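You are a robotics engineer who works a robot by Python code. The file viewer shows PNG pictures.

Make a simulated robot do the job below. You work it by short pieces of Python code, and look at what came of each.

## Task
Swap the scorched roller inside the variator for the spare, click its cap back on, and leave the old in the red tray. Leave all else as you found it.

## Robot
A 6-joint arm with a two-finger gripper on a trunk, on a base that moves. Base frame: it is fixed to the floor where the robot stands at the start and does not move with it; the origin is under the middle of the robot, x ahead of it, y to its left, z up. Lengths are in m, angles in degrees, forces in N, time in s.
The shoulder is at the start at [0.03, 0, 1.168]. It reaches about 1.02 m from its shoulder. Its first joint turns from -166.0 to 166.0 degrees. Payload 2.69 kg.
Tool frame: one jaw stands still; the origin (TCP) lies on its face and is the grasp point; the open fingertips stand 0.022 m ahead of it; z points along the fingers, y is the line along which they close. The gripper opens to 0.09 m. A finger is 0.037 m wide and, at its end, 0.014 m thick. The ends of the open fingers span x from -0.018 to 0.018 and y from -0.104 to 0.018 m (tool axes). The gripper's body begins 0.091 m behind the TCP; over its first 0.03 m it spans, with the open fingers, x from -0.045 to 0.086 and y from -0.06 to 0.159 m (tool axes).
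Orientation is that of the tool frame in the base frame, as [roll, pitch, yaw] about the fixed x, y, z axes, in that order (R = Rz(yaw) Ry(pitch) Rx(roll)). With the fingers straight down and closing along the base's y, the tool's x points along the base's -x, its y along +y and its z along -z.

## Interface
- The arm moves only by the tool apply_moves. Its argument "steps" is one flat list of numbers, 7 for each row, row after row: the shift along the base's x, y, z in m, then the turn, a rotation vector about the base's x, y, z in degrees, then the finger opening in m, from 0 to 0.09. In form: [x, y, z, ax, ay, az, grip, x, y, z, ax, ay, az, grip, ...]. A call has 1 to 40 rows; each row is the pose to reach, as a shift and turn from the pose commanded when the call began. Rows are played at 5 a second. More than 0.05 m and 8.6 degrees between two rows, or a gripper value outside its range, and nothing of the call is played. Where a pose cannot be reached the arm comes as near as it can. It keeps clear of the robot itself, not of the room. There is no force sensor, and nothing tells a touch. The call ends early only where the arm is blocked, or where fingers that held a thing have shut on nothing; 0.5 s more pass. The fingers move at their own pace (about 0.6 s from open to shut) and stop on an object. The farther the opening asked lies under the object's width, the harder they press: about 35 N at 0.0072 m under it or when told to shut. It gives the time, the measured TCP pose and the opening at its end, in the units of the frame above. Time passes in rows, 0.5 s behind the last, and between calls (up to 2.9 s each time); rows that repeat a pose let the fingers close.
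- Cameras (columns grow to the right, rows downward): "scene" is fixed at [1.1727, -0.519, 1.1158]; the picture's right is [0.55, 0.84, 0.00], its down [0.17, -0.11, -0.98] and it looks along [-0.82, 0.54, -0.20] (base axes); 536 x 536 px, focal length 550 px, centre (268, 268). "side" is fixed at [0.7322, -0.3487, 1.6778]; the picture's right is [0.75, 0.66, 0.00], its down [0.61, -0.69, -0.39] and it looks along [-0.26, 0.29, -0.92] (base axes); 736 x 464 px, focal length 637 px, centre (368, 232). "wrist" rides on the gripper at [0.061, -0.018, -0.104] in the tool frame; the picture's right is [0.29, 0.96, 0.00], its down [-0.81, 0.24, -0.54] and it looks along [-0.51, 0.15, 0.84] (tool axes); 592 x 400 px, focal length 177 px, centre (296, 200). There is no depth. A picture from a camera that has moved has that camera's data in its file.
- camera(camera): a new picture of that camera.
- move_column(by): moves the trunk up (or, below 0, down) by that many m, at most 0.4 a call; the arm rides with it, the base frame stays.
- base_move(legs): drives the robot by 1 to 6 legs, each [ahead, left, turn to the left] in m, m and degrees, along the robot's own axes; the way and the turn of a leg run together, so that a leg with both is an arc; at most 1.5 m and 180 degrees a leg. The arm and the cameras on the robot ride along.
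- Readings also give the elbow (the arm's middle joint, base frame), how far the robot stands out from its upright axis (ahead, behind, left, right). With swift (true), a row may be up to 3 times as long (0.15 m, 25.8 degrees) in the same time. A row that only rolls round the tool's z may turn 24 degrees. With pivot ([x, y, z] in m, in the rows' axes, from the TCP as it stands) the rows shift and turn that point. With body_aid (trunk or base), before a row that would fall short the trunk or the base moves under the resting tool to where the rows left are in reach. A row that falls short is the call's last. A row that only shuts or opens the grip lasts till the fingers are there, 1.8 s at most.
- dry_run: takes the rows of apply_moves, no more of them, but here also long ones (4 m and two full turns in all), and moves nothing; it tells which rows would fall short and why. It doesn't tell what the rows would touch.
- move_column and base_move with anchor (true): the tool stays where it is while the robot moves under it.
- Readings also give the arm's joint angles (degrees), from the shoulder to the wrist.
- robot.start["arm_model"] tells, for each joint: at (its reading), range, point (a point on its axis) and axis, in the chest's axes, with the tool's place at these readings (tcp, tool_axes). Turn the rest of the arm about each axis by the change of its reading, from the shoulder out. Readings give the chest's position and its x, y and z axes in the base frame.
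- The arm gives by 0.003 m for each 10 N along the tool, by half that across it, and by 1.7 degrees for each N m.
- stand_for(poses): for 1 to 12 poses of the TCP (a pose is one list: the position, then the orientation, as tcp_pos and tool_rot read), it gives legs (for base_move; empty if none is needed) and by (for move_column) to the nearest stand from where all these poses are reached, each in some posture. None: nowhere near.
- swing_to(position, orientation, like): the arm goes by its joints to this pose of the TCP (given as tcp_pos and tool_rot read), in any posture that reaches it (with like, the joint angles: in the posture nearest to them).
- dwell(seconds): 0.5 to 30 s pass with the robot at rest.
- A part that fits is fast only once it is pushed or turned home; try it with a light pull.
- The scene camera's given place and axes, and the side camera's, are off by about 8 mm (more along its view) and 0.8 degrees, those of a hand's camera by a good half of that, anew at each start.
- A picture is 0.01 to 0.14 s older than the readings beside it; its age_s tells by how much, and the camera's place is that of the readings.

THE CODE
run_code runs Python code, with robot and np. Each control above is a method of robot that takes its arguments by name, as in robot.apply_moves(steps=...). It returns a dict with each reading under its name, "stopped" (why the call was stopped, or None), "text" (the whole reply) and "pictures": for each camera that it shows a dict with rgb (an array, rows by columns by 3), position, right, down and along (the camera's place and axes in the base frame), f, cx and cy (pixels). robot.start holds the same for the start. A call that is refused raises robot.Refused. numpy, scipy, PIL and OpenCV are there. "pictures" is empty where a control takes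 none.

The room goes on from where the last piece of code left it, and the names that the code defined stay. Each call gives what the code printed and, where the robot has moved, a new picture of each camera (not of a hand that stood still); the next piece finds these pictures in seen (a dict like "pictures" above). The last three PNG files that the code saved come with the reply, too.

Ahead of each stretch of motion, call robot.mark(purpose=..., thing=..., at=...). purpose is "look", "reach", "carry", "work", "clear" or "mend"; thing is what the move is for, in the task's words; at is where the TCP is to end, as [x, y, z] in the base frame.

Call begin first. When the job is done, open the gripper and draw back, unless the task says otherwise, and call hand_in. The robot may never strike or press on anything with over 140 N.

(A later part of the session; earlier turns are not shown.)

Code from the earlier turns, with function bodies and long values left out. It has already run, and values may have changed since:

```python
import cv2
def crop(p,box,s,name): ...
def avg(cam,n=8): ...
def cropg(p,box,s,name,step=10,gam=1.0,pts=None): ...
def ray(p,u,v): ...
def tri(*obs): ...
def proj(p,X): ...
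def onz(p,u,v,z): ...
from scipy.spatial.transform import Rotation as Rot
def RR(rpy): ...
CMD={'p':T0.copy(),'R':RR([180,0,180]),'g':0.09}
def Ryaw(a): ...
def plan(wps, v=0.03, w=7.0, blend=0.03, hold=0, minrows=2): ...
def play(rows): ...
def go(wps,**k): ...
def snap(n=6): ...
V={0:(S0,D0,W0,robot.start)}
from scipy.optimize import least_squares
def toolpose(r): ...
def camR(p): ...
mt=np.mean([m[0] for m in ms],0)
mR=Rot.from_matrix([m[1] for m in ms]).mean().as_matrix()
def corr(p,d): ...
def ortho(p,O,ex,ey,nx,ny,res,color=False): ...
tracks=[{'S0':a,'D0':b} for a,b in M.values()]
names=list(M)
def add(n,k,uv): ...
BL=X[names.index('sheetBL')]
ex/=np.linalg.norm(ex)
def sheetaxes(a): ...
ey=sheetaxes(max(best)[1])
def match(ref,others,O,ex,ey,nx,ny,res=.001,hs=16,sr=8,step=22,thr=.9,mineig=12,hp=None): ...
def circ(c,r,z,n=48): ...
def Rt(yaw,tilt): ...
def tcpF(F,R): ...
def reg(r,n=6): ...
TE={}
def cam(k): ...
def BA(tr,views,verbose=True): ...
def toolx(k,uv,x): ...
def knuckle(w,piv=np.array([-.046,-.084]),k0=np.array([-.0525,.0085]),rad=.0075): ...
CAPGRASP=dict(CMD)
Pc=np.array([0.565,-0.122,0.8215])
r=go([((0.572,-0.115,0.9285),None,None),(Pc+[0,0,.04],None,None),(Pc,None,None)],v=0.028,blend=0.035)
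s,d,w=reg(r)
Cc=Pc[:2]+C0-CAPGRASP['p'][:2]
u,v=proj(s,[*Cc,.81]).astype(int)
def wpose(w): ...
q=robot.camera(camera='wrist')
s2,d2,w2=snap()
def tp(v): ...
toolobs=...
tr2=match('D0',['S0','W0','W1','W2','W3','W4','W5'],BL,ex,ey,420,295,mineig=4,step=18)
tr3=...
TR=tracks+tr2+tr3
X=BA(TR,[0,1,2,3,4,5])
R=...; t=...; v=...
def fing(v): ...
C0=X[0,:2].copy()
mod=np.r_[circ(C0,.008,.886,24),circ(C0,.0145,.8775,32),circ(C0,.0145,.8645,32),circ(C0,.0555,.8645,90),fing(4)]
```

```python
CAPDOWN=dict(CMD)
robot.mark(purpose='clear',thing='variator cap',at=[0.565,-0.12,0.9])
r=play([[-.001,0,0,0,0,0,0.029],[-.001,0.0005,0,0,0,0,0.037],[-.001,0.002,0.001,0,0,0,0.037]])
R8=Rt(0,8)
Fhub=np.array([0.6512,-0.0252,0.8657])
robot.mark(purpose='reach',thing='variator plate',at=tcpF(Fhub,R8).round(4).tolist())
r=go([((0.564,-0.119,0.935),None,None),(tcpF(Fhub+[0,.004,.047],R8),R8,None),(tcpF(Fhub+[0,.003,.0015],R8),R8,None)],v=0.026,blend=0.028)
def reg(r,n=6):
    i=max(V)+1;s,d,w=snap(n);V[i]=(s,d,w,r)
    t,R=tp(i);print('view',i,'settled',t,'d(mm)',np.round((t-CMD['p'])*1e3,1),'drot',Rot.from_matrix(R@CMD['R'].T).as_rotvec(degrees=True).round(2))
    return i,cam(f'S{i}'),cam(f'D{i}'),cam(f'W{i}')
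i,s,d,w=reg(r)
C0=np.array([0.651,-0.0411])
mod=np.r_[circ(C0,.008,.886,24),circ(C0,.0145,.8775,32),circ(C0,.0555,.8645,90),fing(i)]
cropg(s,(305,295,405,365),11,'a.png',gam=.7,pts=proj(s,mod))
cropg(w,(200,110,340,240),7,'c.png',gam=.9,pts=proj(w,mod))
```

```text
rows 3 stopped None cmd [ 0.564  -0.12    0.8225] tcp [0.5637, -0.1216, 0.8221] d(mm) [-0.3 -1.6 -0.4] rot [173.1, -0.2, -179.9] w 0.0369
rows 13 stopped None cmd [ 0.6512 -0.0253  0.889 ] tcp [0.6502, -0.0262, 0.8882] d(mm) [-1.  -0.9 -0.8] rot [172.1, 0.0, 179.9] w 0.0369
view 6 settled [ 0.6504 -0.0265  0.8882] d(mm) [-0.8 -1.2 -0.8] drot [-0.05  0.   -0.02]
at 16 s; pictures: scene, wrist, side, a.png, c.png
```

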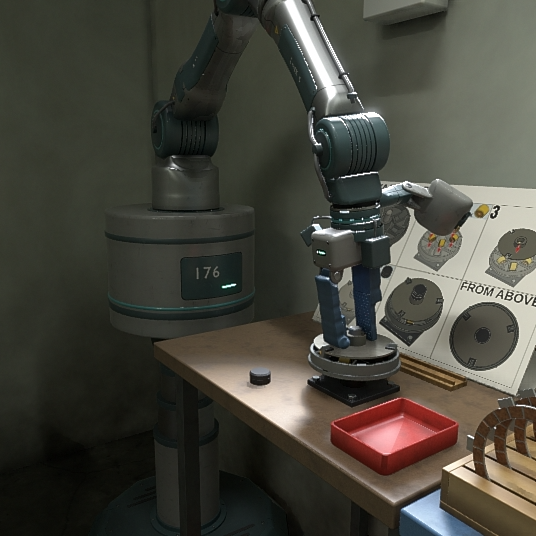

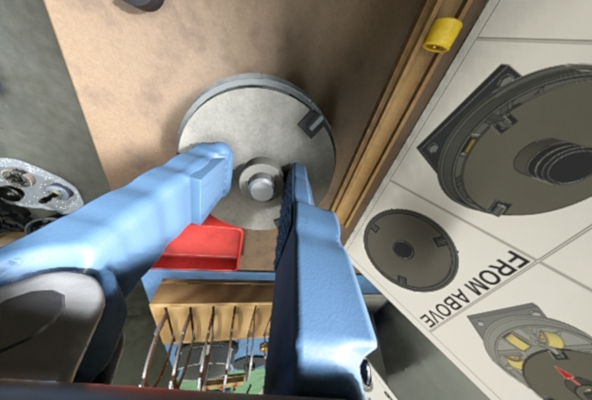

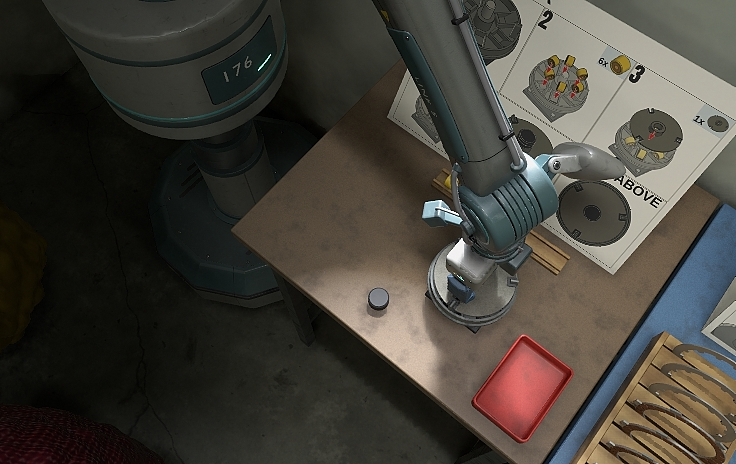

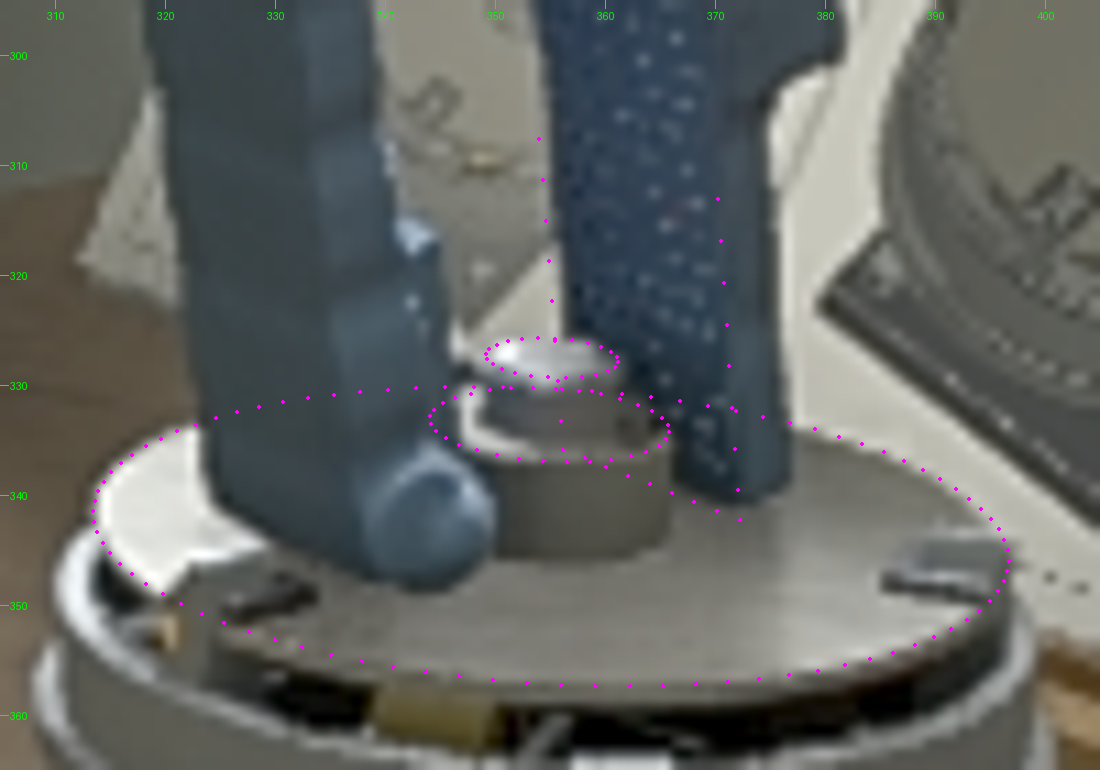

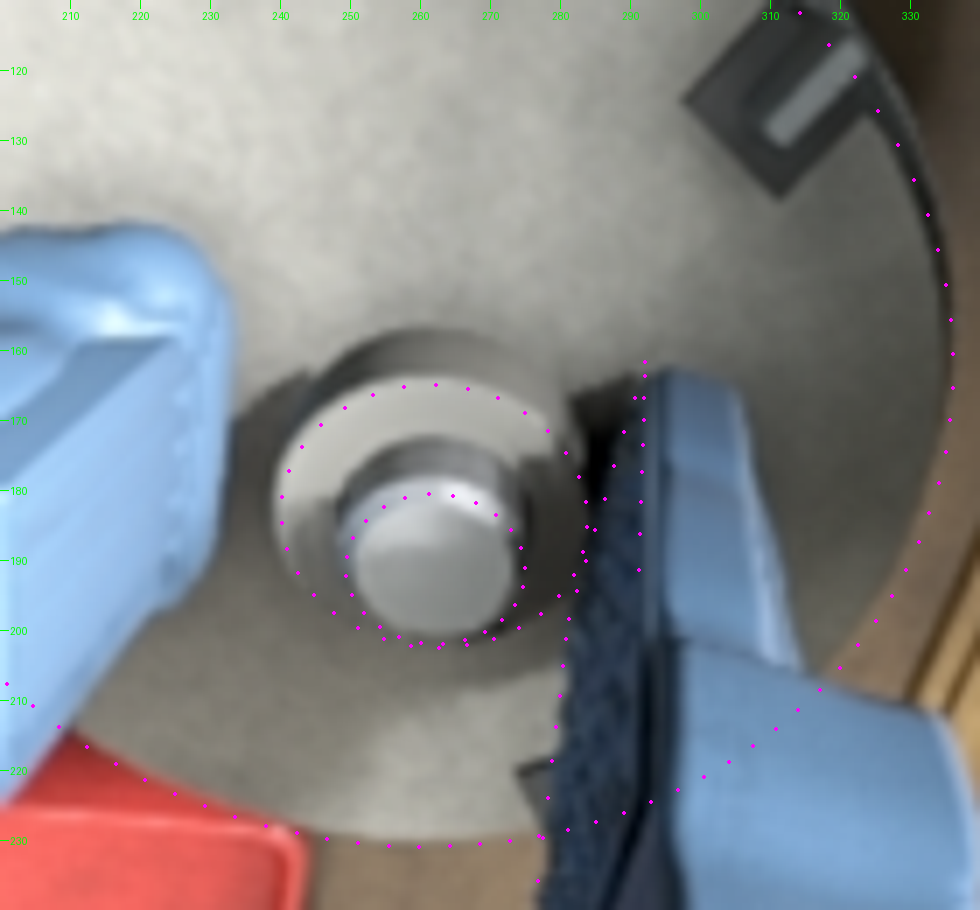

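```python
XS=X[len(tracks):len(tracks)+len(tr2)]
cs=XS.mean(0);ns=np.linalg.svd(XS-cs)[2][2]
def locate(i,verbose=True):
    k=f'W{i}'
    tr=match('D0',[k],BL,ex,ey,420,295,mineig=4,step=14,thr=.88)
    if len(tr)<6: print('few',len(tr));return
    P3=[];U=[]
    for t in tr:
        o,d=ray(cam('D0'),*t['D0']);P3.append(o+d*((cs-o)@ns)/(d@ns));U.append(t[k])
    P3=np.array(P3);U=np.array(U)
    def f(e):
        TE[i]=e.copy();return np.r_[((proj(cam(k),P3)-U)/.3).ravel(),e/np.r_[[.001]*3,[.003]*3]]
    s=least_squares(f,np.zeros(6),x_scale=.001,loss='soft_l1');f(s.x)
    t,R=tp(i);print('located',i,len(tr),'rms',round(float(np.sqrt(np.mean(s.fun**2))*.3),2),t,'vs cmd(mm)',np.round((t-CMD['p'])*1e3,1),'drot',Rot.from_matrix(R@CMD['R'].T).as_rotvec(degrees=True).round(2))
    return t
t=locate(6)
dd=tcpF([0.651,-0.0250,0.8657],R8)-t
print(dd)
assert np.abs(dd).max()<.004
r=play([[*dd,0,0,0,0.033],[*dd,0,0,0,0.028],[*dd,0,0,0,0.018]])
i,s,d,w=reg(r);locate(i)
HUBGRASP=dict(CMD);iH=i
cropg(s,(305,295,405,365),9,'a.png',gam=.7)
assert 0.026<r['width']<0.031
robot.mark(purpose='work',thing='variator plate',at=(CMD['p']+[0,0,.045]).round(4).tolist())
r=play([[0,0,z,0,0,0,0.018] for z in (.002,.006,.012,.019,.027,.037,.045)])
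i,s,d,w=reg(r);locate(i)
cropg(s,(300,265,410,410),7,'b.png',gam=.7)
cropg(w,(160,60,360,260),5,'c.png',gam=.9)
```

```text
located 6 40 rms 0.25 [ 0.6502 -0.0266  0.8898] vs cmd(mm) [-1.  -1.3  0.8] drot [-0.19  0.13  0.06]
[ 0.0008 -0.0015 -0.0023]
rows 3 stopped None cmd [ 0.652  -0.0268  0.8867] tcp [0.6516, -0.0283, 0.8878] d(mm) [-0.4 -1.5  1.1] rot [171.8, -0.2, 179.9] w 0.0294
view 7 settled [ 0.6516 -0.0276  0.8887] d(mm) [-0.4 -0.8  2. ] drot [ 0.1   0.1  -0.06]
located 7 39 rms 0.15 [ 0.6515 -0.0277  0.8889] vs cmd(mm) [-0.5 -0.9  2.2] drot [-0.12  0.13 -0.04]
rows 7 stopped None cmd [ 0.652  -0.0268  0.9317] tcp [0.6519, -0.0274, 0.9321] d(mm) [-0.1 -0.6  0.4] rot [171.8, -0.1, 179.9] w 0.0294
view 8 settled [ 0.6511 -0.0266  0.9319] d(mm) [-0.9  0.1  0.2] drot [ 0.32  0.03 -0.12]
located 8 76 rms 0.19 [ 0.6508 -0.0271  0.9329] vs cmd(mm) [-1.2 -0.3  1.2] drot [ 0.19  0.08 -0.12]
at 19 s; pictures: scene, wrist, side, a.png, b.png, c.png
```

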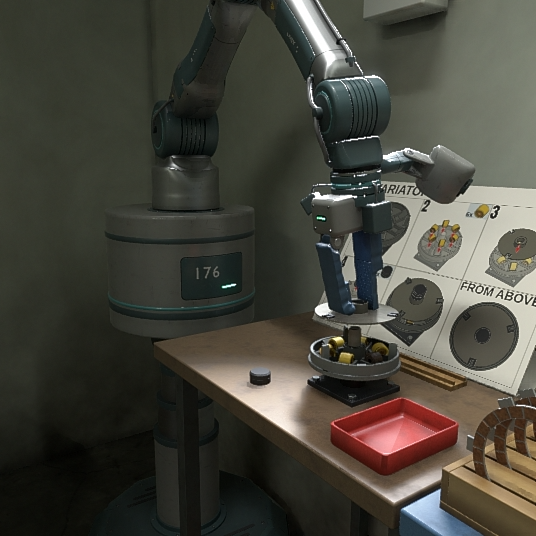

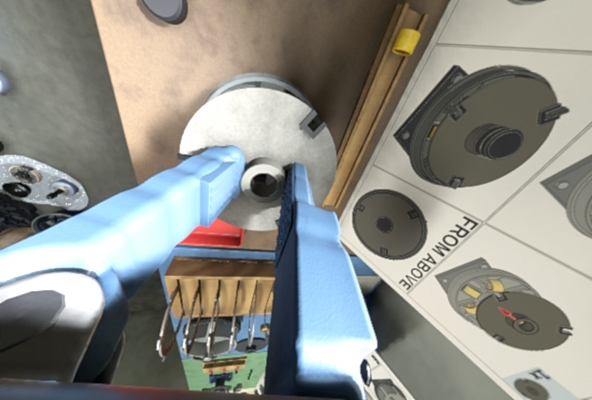

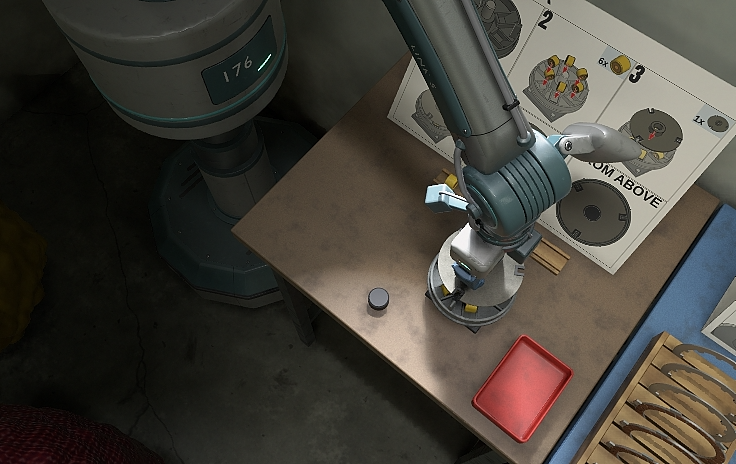

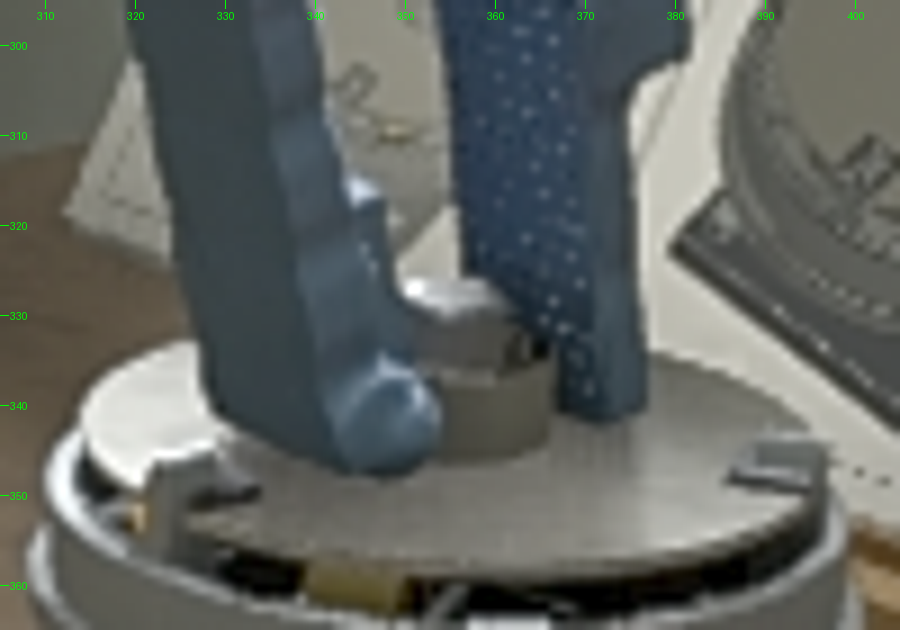

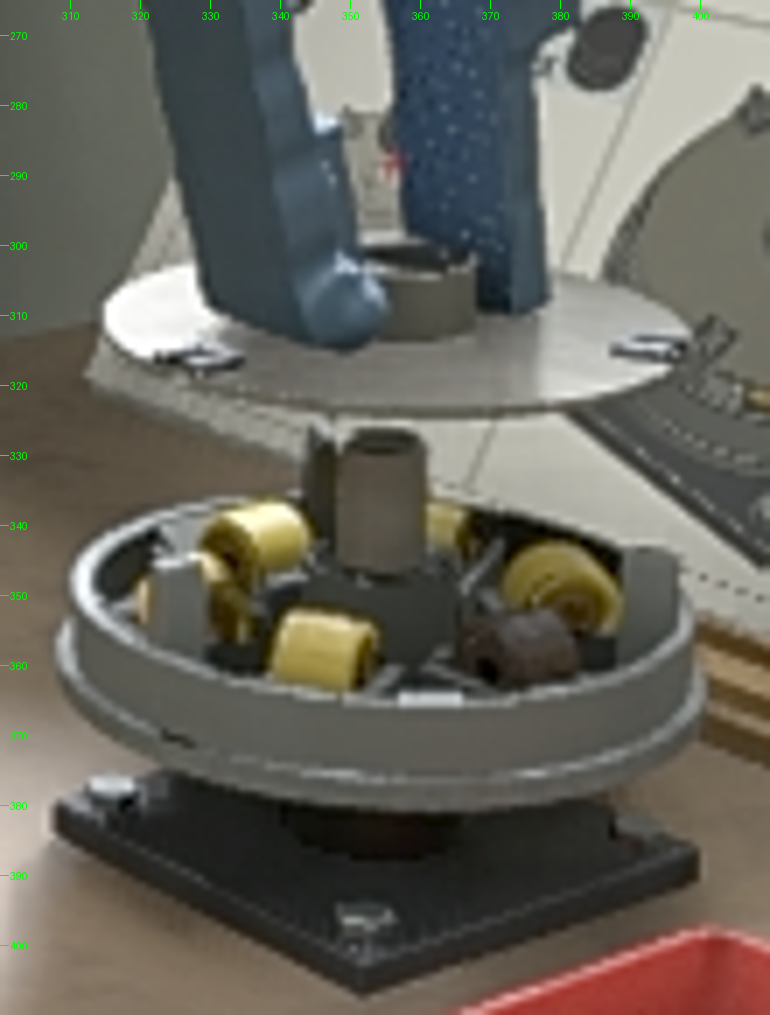

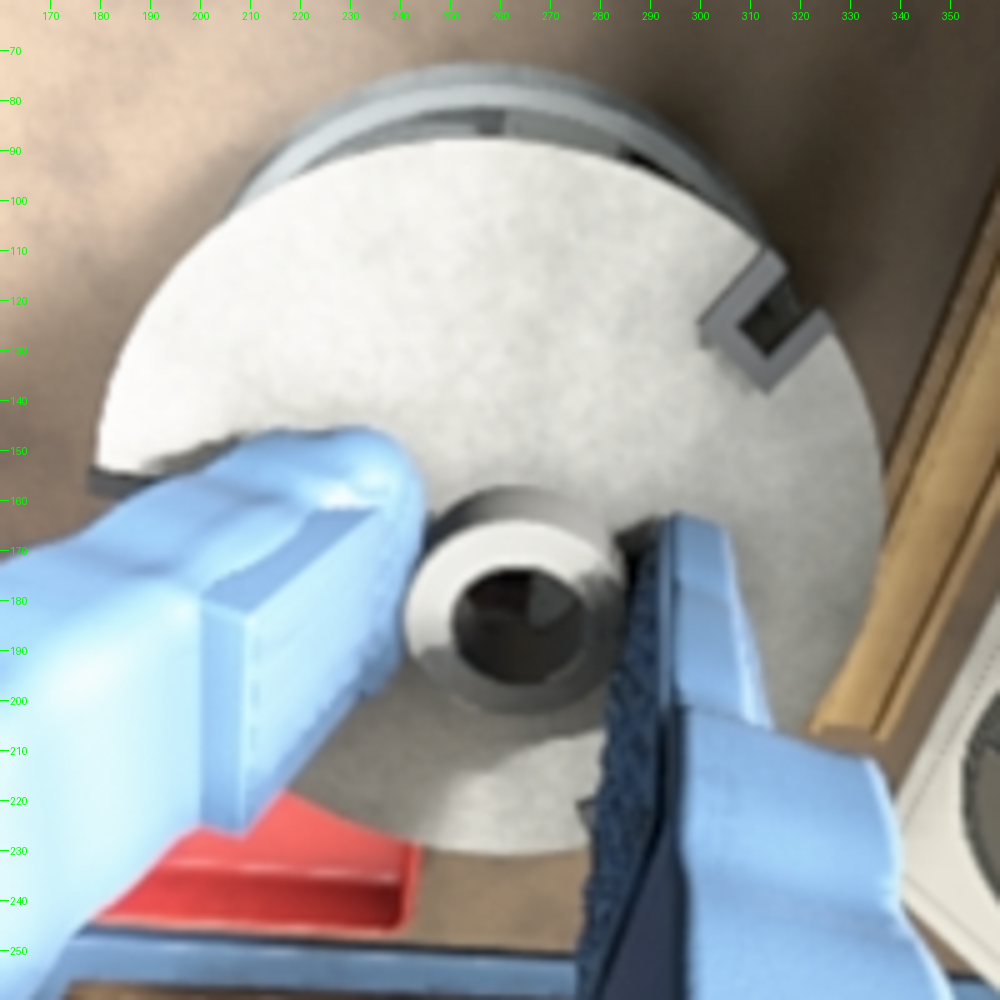

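```python
Pp=np.array([0.485,-0.051,0.8258])
robot.mark(purpose='carry',thing='variator plate',at=Pp.tolist())
rows=plan([((0.485,-0.051,0.934),None,None),(Pp+[0,0,.003],None,None)],v=0.026,blend=0.055)
rows=np.r_[rows,rows[-1:]+[0,0,-.003,0,0,0,0]]
r=play(rows)
i,s,d,w=reg(r);locate(i)
cropg(s,(300,315,410,390),11,'a.png',gam=.6)
cropg(d,(420,230,530,335),10,'b.png',gam=.6)
cropg(w,(160,60,360,260),5,'c.png',gam=.7)
```

```text
rows 13 stopped None cmd [ 0.485  -0.051   0.8258] tcp [0.4857, -0.0516, 0.8265] d(mm) [ 0.7 -0.6  0.7] rot [172.0, -0.3, 180.0] w 0.0294
view 9 settled [ 0.4855 -0.051   0.8265] d(mm) [0.5 0.  0.7] drot [0.02 0.22 0.05]
located 9 22 rms 0.22 [ 0.4841 -0.0514  0.8262] vs cmd(mm) [-0.9 -0.4  0.4] drot [ 0.02  0.24 -0.04]
at 22 s; pictures: scene, wrist, side, a.png, b.png, c.png
```

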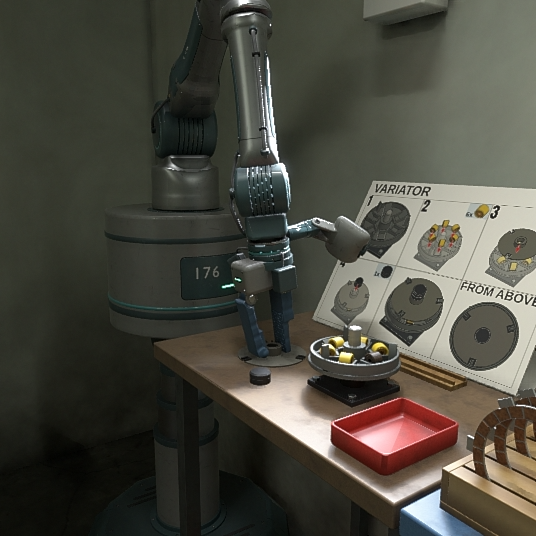

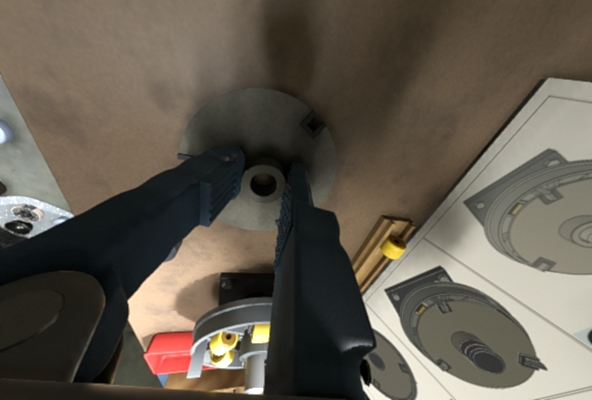

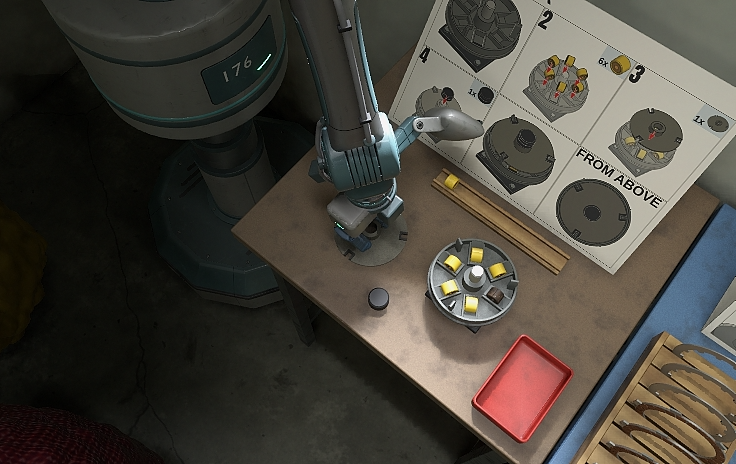

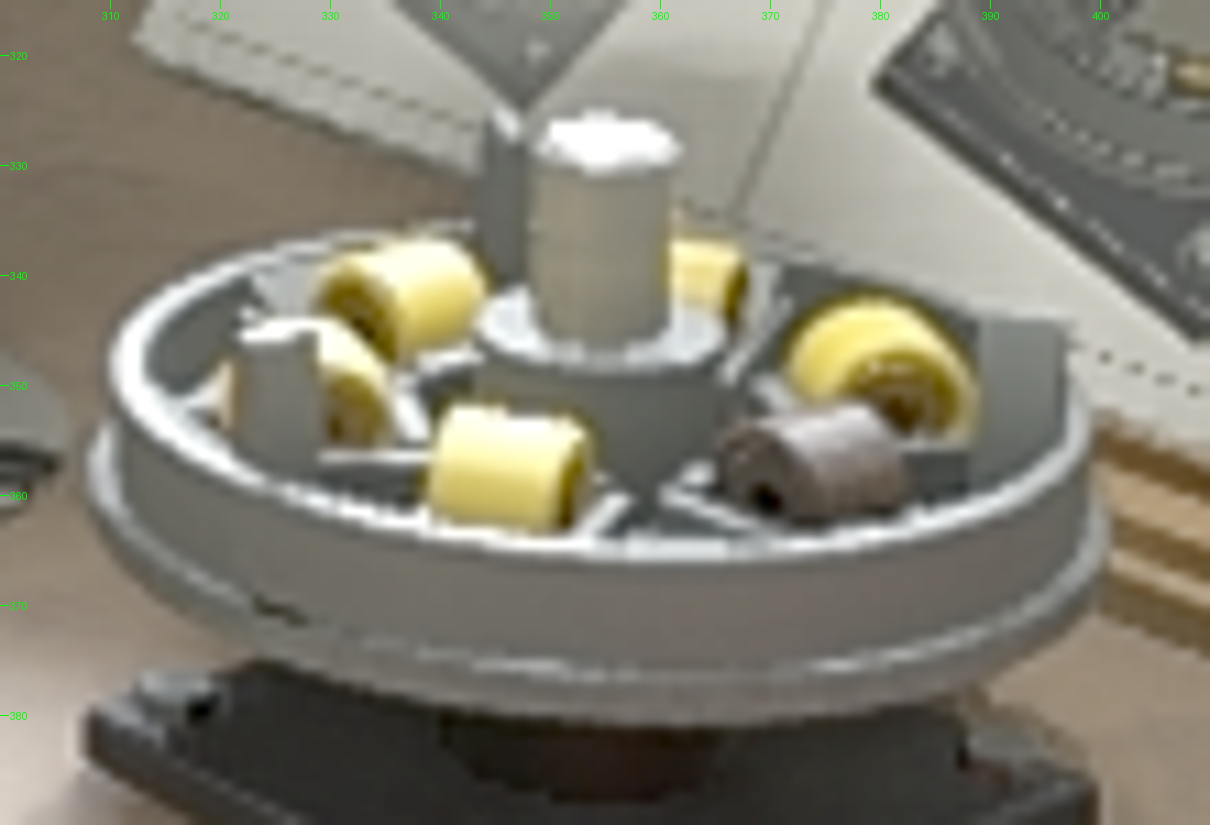

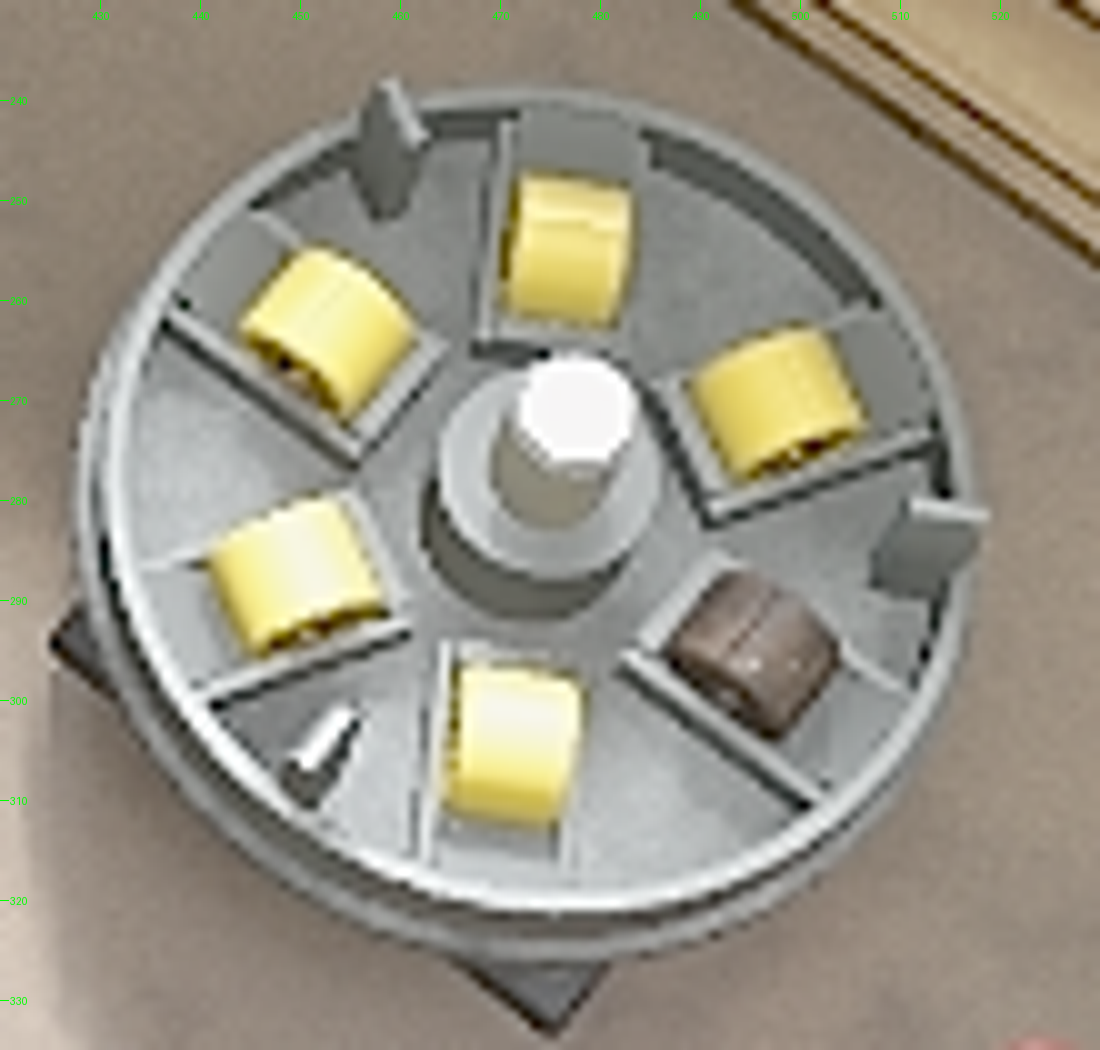

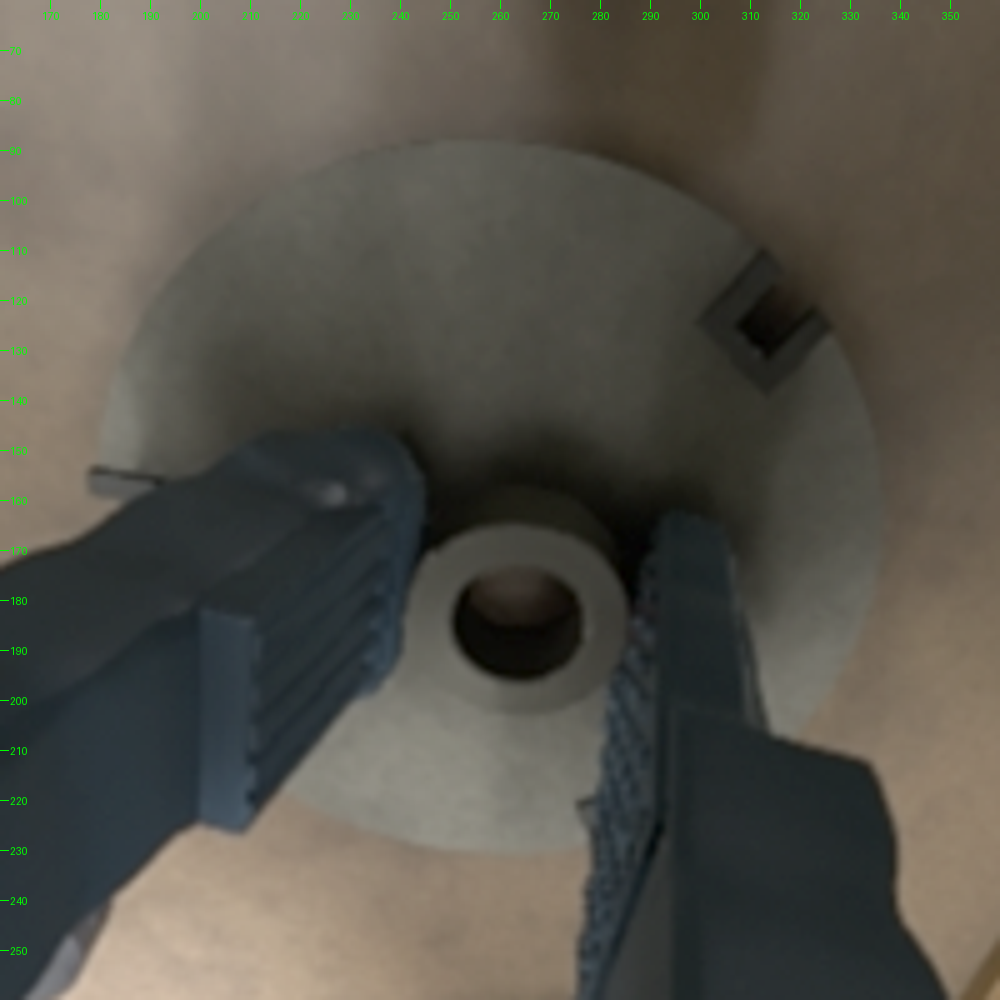

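```python
s9,d9=cam('S9'),cam('D9')
PLATEDOWN=dict(CMD)
def pol(X): v=np.asarray(X)[:2]-C0;return round(np.linalg.norm(v)*1e3,1),round(np.degrees(np.arctan2(v[1],v[0])),1),round(X[2],4)
for n in('ribR','ribL','rib3'):print(n,pol(X[names.index(n)]))
for n,a,b in [('shaft',(355,327.5),(477.6,270.8)),('pocket inner corner',(360.3,359.7),(482.5,295.6)),('ribR in',(389,344),(511.3,280.7)),('boss',(354.8,345),(475,277))]:
    x,e=tri((s9,*a),(d9,*b));print(n,x,pol(x),e[0])
AZ=1.9
def loc(az,pts):
    a=np.radians(az);pts=np.atleast_2d(np.array(pts,float))
    return np.c_[C0[0]+pts[:,0]*np.cos(a)-pts[:,1]*np.sin(a),C0[1]+pts[:,0]*np.sin(a)+pts[:,1]*np.cos(a),pts[:,2]]
def unloc(az,X):
    a=np.radians(az);v=np.asarray(X)[...,:2]-C0;return np.stack([v[...,0]*np.cos(a)+v[...,1]*np.sin(a),-v[...,0]*np.sin(a)+v[...,1]*np.cos(a),np.asarray(X)[...,2]],-1)
def seg(a,b,n=12):return np.linspace(a,b,n)
def roller(az,rc=.0345,zc=.852,R=.0095,L=.0155):
    t=np.linspace(0,2*np.pi,28,endpoint=False)
    return loc(az,np.r_[np.c_[rc+R*np.cos(t),np.full(28,L/2),zc+R*np.sin(t)],np.c_[rc+R*np.cos(t),np.full(28,-L/2),zc+R*np.sin(t)]])
def pocket(az,ri=.022,hw=.0105,z=.849):
    return loc(az,np.r_[seg([ri,-hw,z],[.054,-hw,z]),seg([ri,hw,z],[.054,hw,z]),seg([ri,-hw,z],[ri,hw,z])])
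mod=np.r_[np.concatenate([roller(AZ+60*k) for k in range(6)]),np.concatenate([pocket(AZ+60*k) for k in range(6)]),circ(C0,.0585,.855,120),circ(C0,.0555,.855,120),circ(C0,.015,.862)]
cropg(s9,(300,315,410,390),11,'a.png',gam=.6,pts=proj(s9,mod))
cropg(d9,(420,230,530,335),10,'b.png',gam=.8,pts=proj(d9,mod))
cropg(cam('W9'),(180,270,290,400),8,'c.png',gam=1.2,pts=proj(cam('W9'),mod))
```

```text
ribR (np.float64(56.8), np.float64(32.1), np.float64(0.8708))
ribL (np.float64(57.3), np.float64(-88.2), np.float64(0.8705))
rib3 (np.float64(57.1), np.float64(152.2), np.float64(0.8712))
shaft [ 0.6506 -0.0411  0.8859] (np.float64(0.4), np.float64(-179.2), np.float64(0.8859)) 9.904553738929785e-05
pocket inner corner [ 0.6737 -0.0508  0.8495] (np.float64(24.7), np.float64(-23.2), np.float64(0.8495)) 5.140996152032723e-05
ribR in [ 0.6909 -0.0166  0.8699] (np.float64(46.8), np.float64(31.6), np.float64(0.8699)) 0.00033606636718564137
boss [ 0.651  -0.0408  0.8612] (np.float64(0.3), np.float64(95.3), np.float64(0.8612)) 0.0001727080098004013
at 22 s; pictures: a.png, b.png, c.png
```

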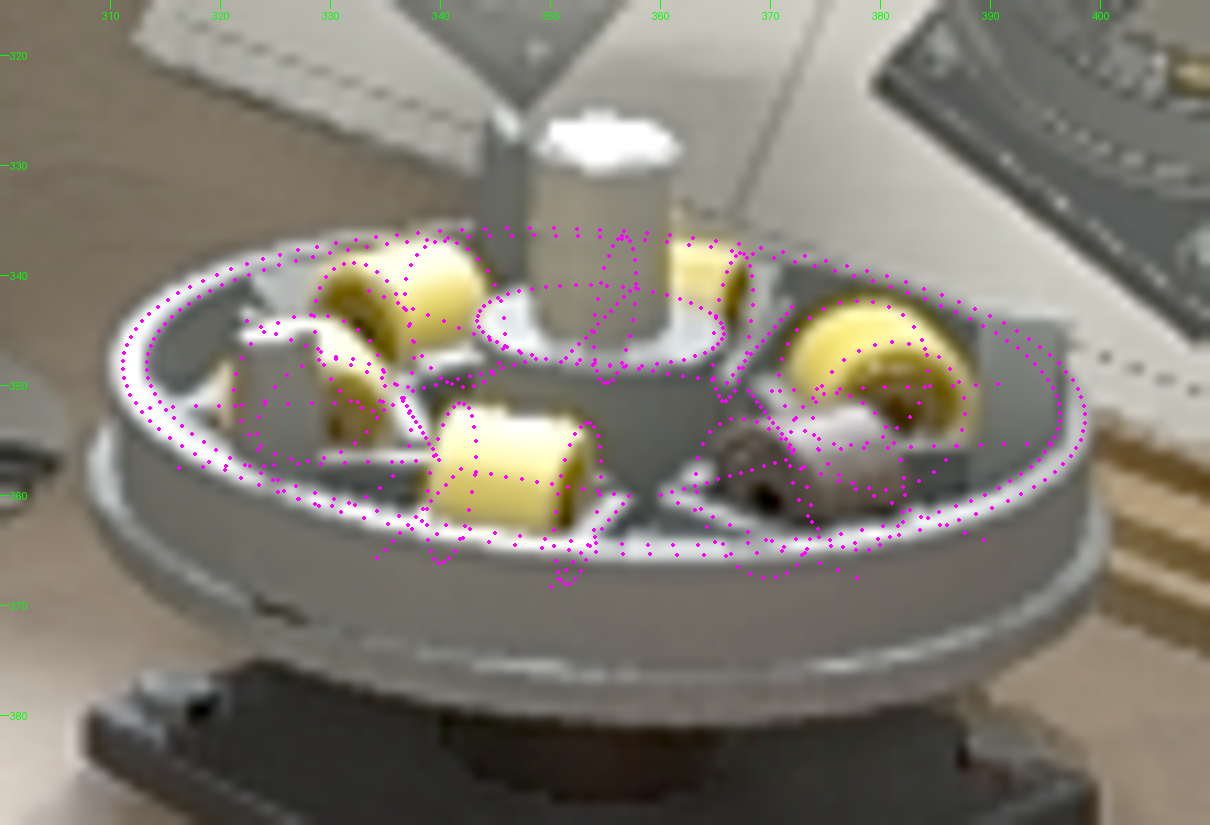

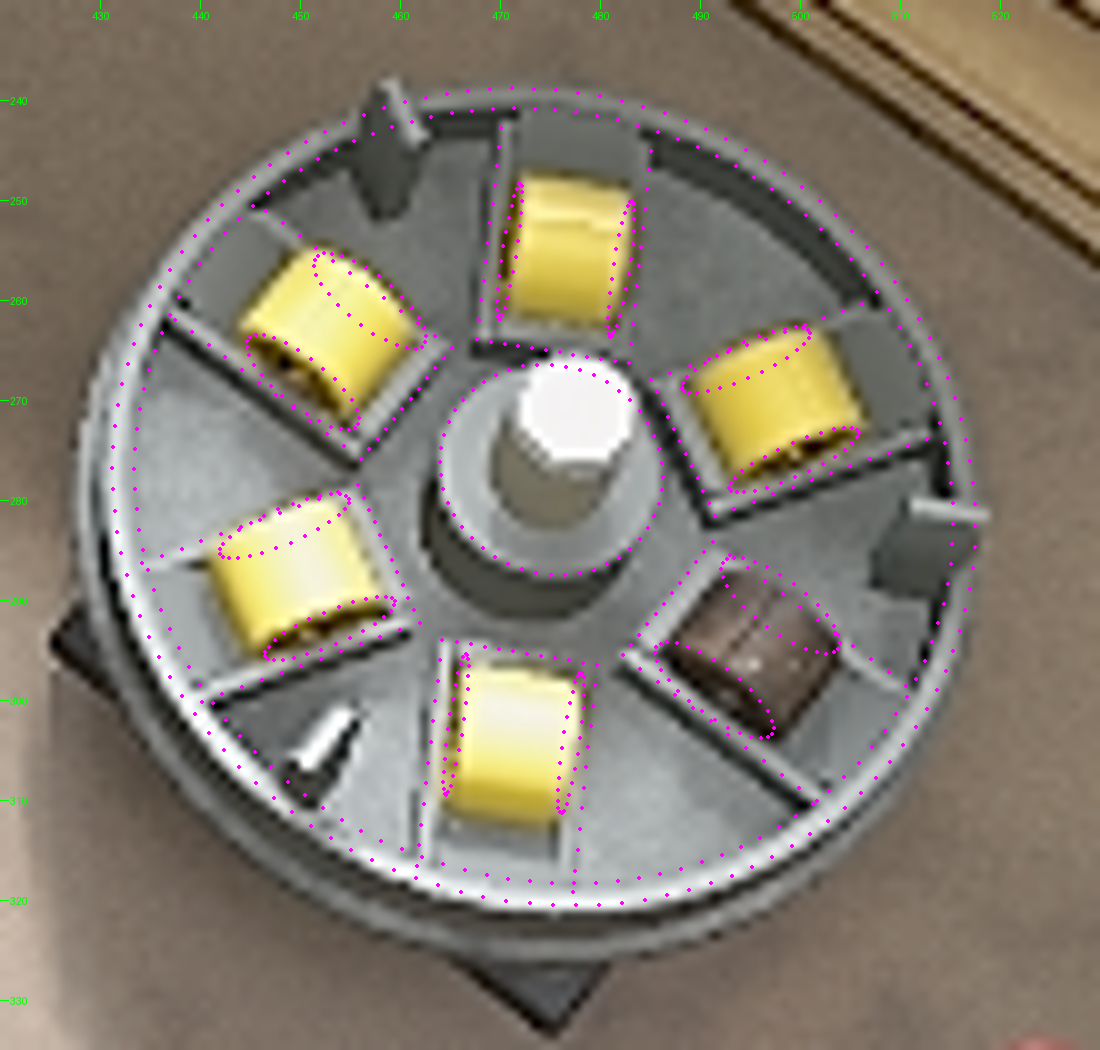

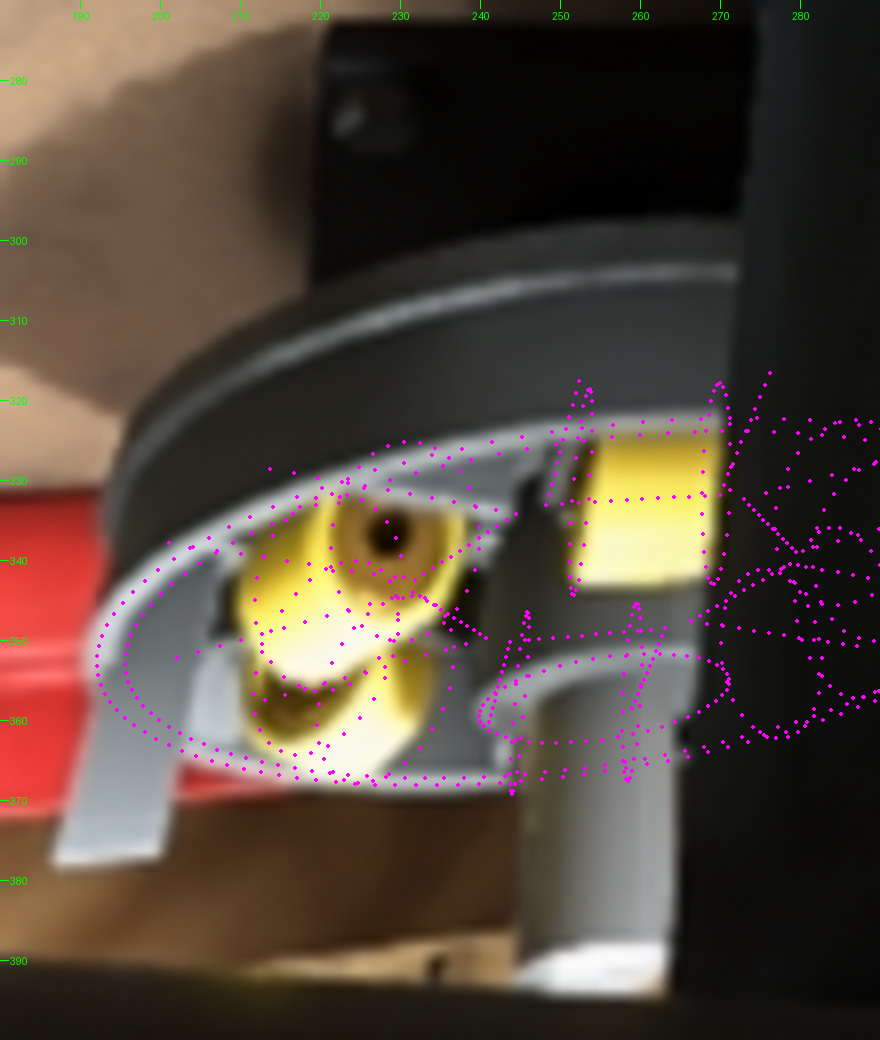

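```python
# fit the hinged tip as a capsule from silhouette points
sil={ 'S5':[(243.9,382),(257.2,381),(250.5,387.9),(246,386.6),(255.3,385.7)],
 'S6':[(349.9,342.3),(343.5,348.9),(348,346.8)],
 'S2':[(347.5,335),(341.7,341.3),(333,338.2),(326,335.3)],
 'S1':[(342.7,283.5),(336.5,290),(340.8,288)],
 'W6':[(232.8,158),(230,149),(224,143.7),(218,142.2),(232.5,170),(231,185),(228.5,192),(224,196.5)],
 'W8':[(245,160),(242.3,151),(236,146),(231,145),(243,172),(239.5,190),(235.5,197.5)],
 'W4':[(246.5,159),(243.5,151),(238,146.6),(233,145.5),(240.3,191),(236,198.5)],
 'W2':[(225.3,155),(222,145),(216,140.3),(210,139.2),(225,170),(224,185),(221,191),(217,194.7)]}
def kc(w,p):
    rad,hl,z0,dy=p;piv=np.array([-.046,-.084]);L=np.linalg.norm(np.array([-.052,z0])-piv);y=-(w+rad)+dy
    return np.array([0,y,piv[1]+np.sqrt(L*L-(y-piv[0])**2)])
def f(p):
    out=[]
    for k,pts in sil.items():
        v=int(k[1:]);t,R=tp(v);c=kc(V[v][3]['width'],p);cc=cam(k)
        for uv in pts:
            o,d=ray(cc,*uv);o=R.T@(o-t);d=R.T@d
            Q=c+np.outer(np.linspace(-p[1],p[1],61),[1,0,0])-o
            out.append((np.linalg.norm(Q-np.outer(Q@d,d),axis=1).min()-p[0])*1e3)
    return np.array(out)
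s_=least_squares(f,[.0075,.0115,.0085,0],x_scale=.001);KP=s_.x;print(KP*1e3,s_.fun.round(1))
for w_ in (.045,.029,.02,.014,0):print(w_,kc(w_,KP))
def boxpts(lo,hi,st=.0015):
    ax=[np.linspace(a,b,max(2,int((b-a)/st)+1)) for a,b in zip(lo,hi)];G=np.stack(np.meshgrid(*ax,indexing='ij'),-1)
    m=np.zeros(G.shape[:3],bool);m[[0,-1]]=1;m[:,[0,-1]]=1;m[:,:,[0,-1]]=1;return G[m]
def boxedges(lo,hi,st=.003):
    P=boxpts(lo,hi,st);m=((np.abs(P-lo)<1e-9)|(np.abs(P-hi)<1e-9)).sum(1)>=2;return P[m]
def mframe(w):
    piv=np.array([0,-.046,-.084]);a=kc(w,KP)-piv;b=kc(.045,KP)-piv
    ang=np.arctan2(a[2],a[1])-np.arctan2(b[2],b[1]);return kc(w,KP),Rot.from_euler('x',ang).as_matrix()
def mwire(v):
    t,R=tp(v);c,Rm=mframe(V[v][3]['width'])
    P=np.r_[c+boxedges([-.016,-.0075,-.07],[.016,.0035,0.001])@Rm.T,c+boxedges([-.015,.0035,-.036],[.015,.0075,0])@Rm.T,boxedges([-.0158,0,-.03],[.0158,.0095,.022]),boxedges([-.018,.002,-.08],[.018,.019,-.032])]
    return t+P@R.T
cropg(cam('S5'),(215,310,300,395),11,'a.png',gam=.6,pts=proj(cam('S5'),mwire(5)))
cropg(cam('W6'),(140,120,350,270),5.5,'b.png',gam=1.4,pts=proj(cam('W6'),mwire(6)))
cropg(cam('D1'),(430,230,510,310),11,'c.png',gam=.7,pts=proj(cam('D1'),mwire(1)))
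```

```text
[ 7.8346 11.6653 10.1537 -0.68  ] [-1.9  0.1  0.4  1.7 -0.4  0.2  0.4 -0.1  0.2 -0.2 -0.2  0.2  0.2 -0.8 -0.7 -0.2 -0.6 -0.4 -0.2  0.5  0.6 -0.1 -0.   0.   0.2  0.3  0.3 -0.1 -0.7
 -0.8  0.1  0.3  0.4  0.3 -0.9 -0.7  0.2  0.3  0.3  0.1  0.8  1.   0.2  0.1]
0.045 [ 0.     -0.0535  0.01  ]
0.029 [ 0.     -0.0375  0.01  ]
0.02 [ 0.     -0.0285  0.0087]
0.014 [ 0.     -0.0225  0.0074]
0 [ 0.     -0.0085  0.0026]
at 22 s; pictures: a.png, b.png, c.png
```

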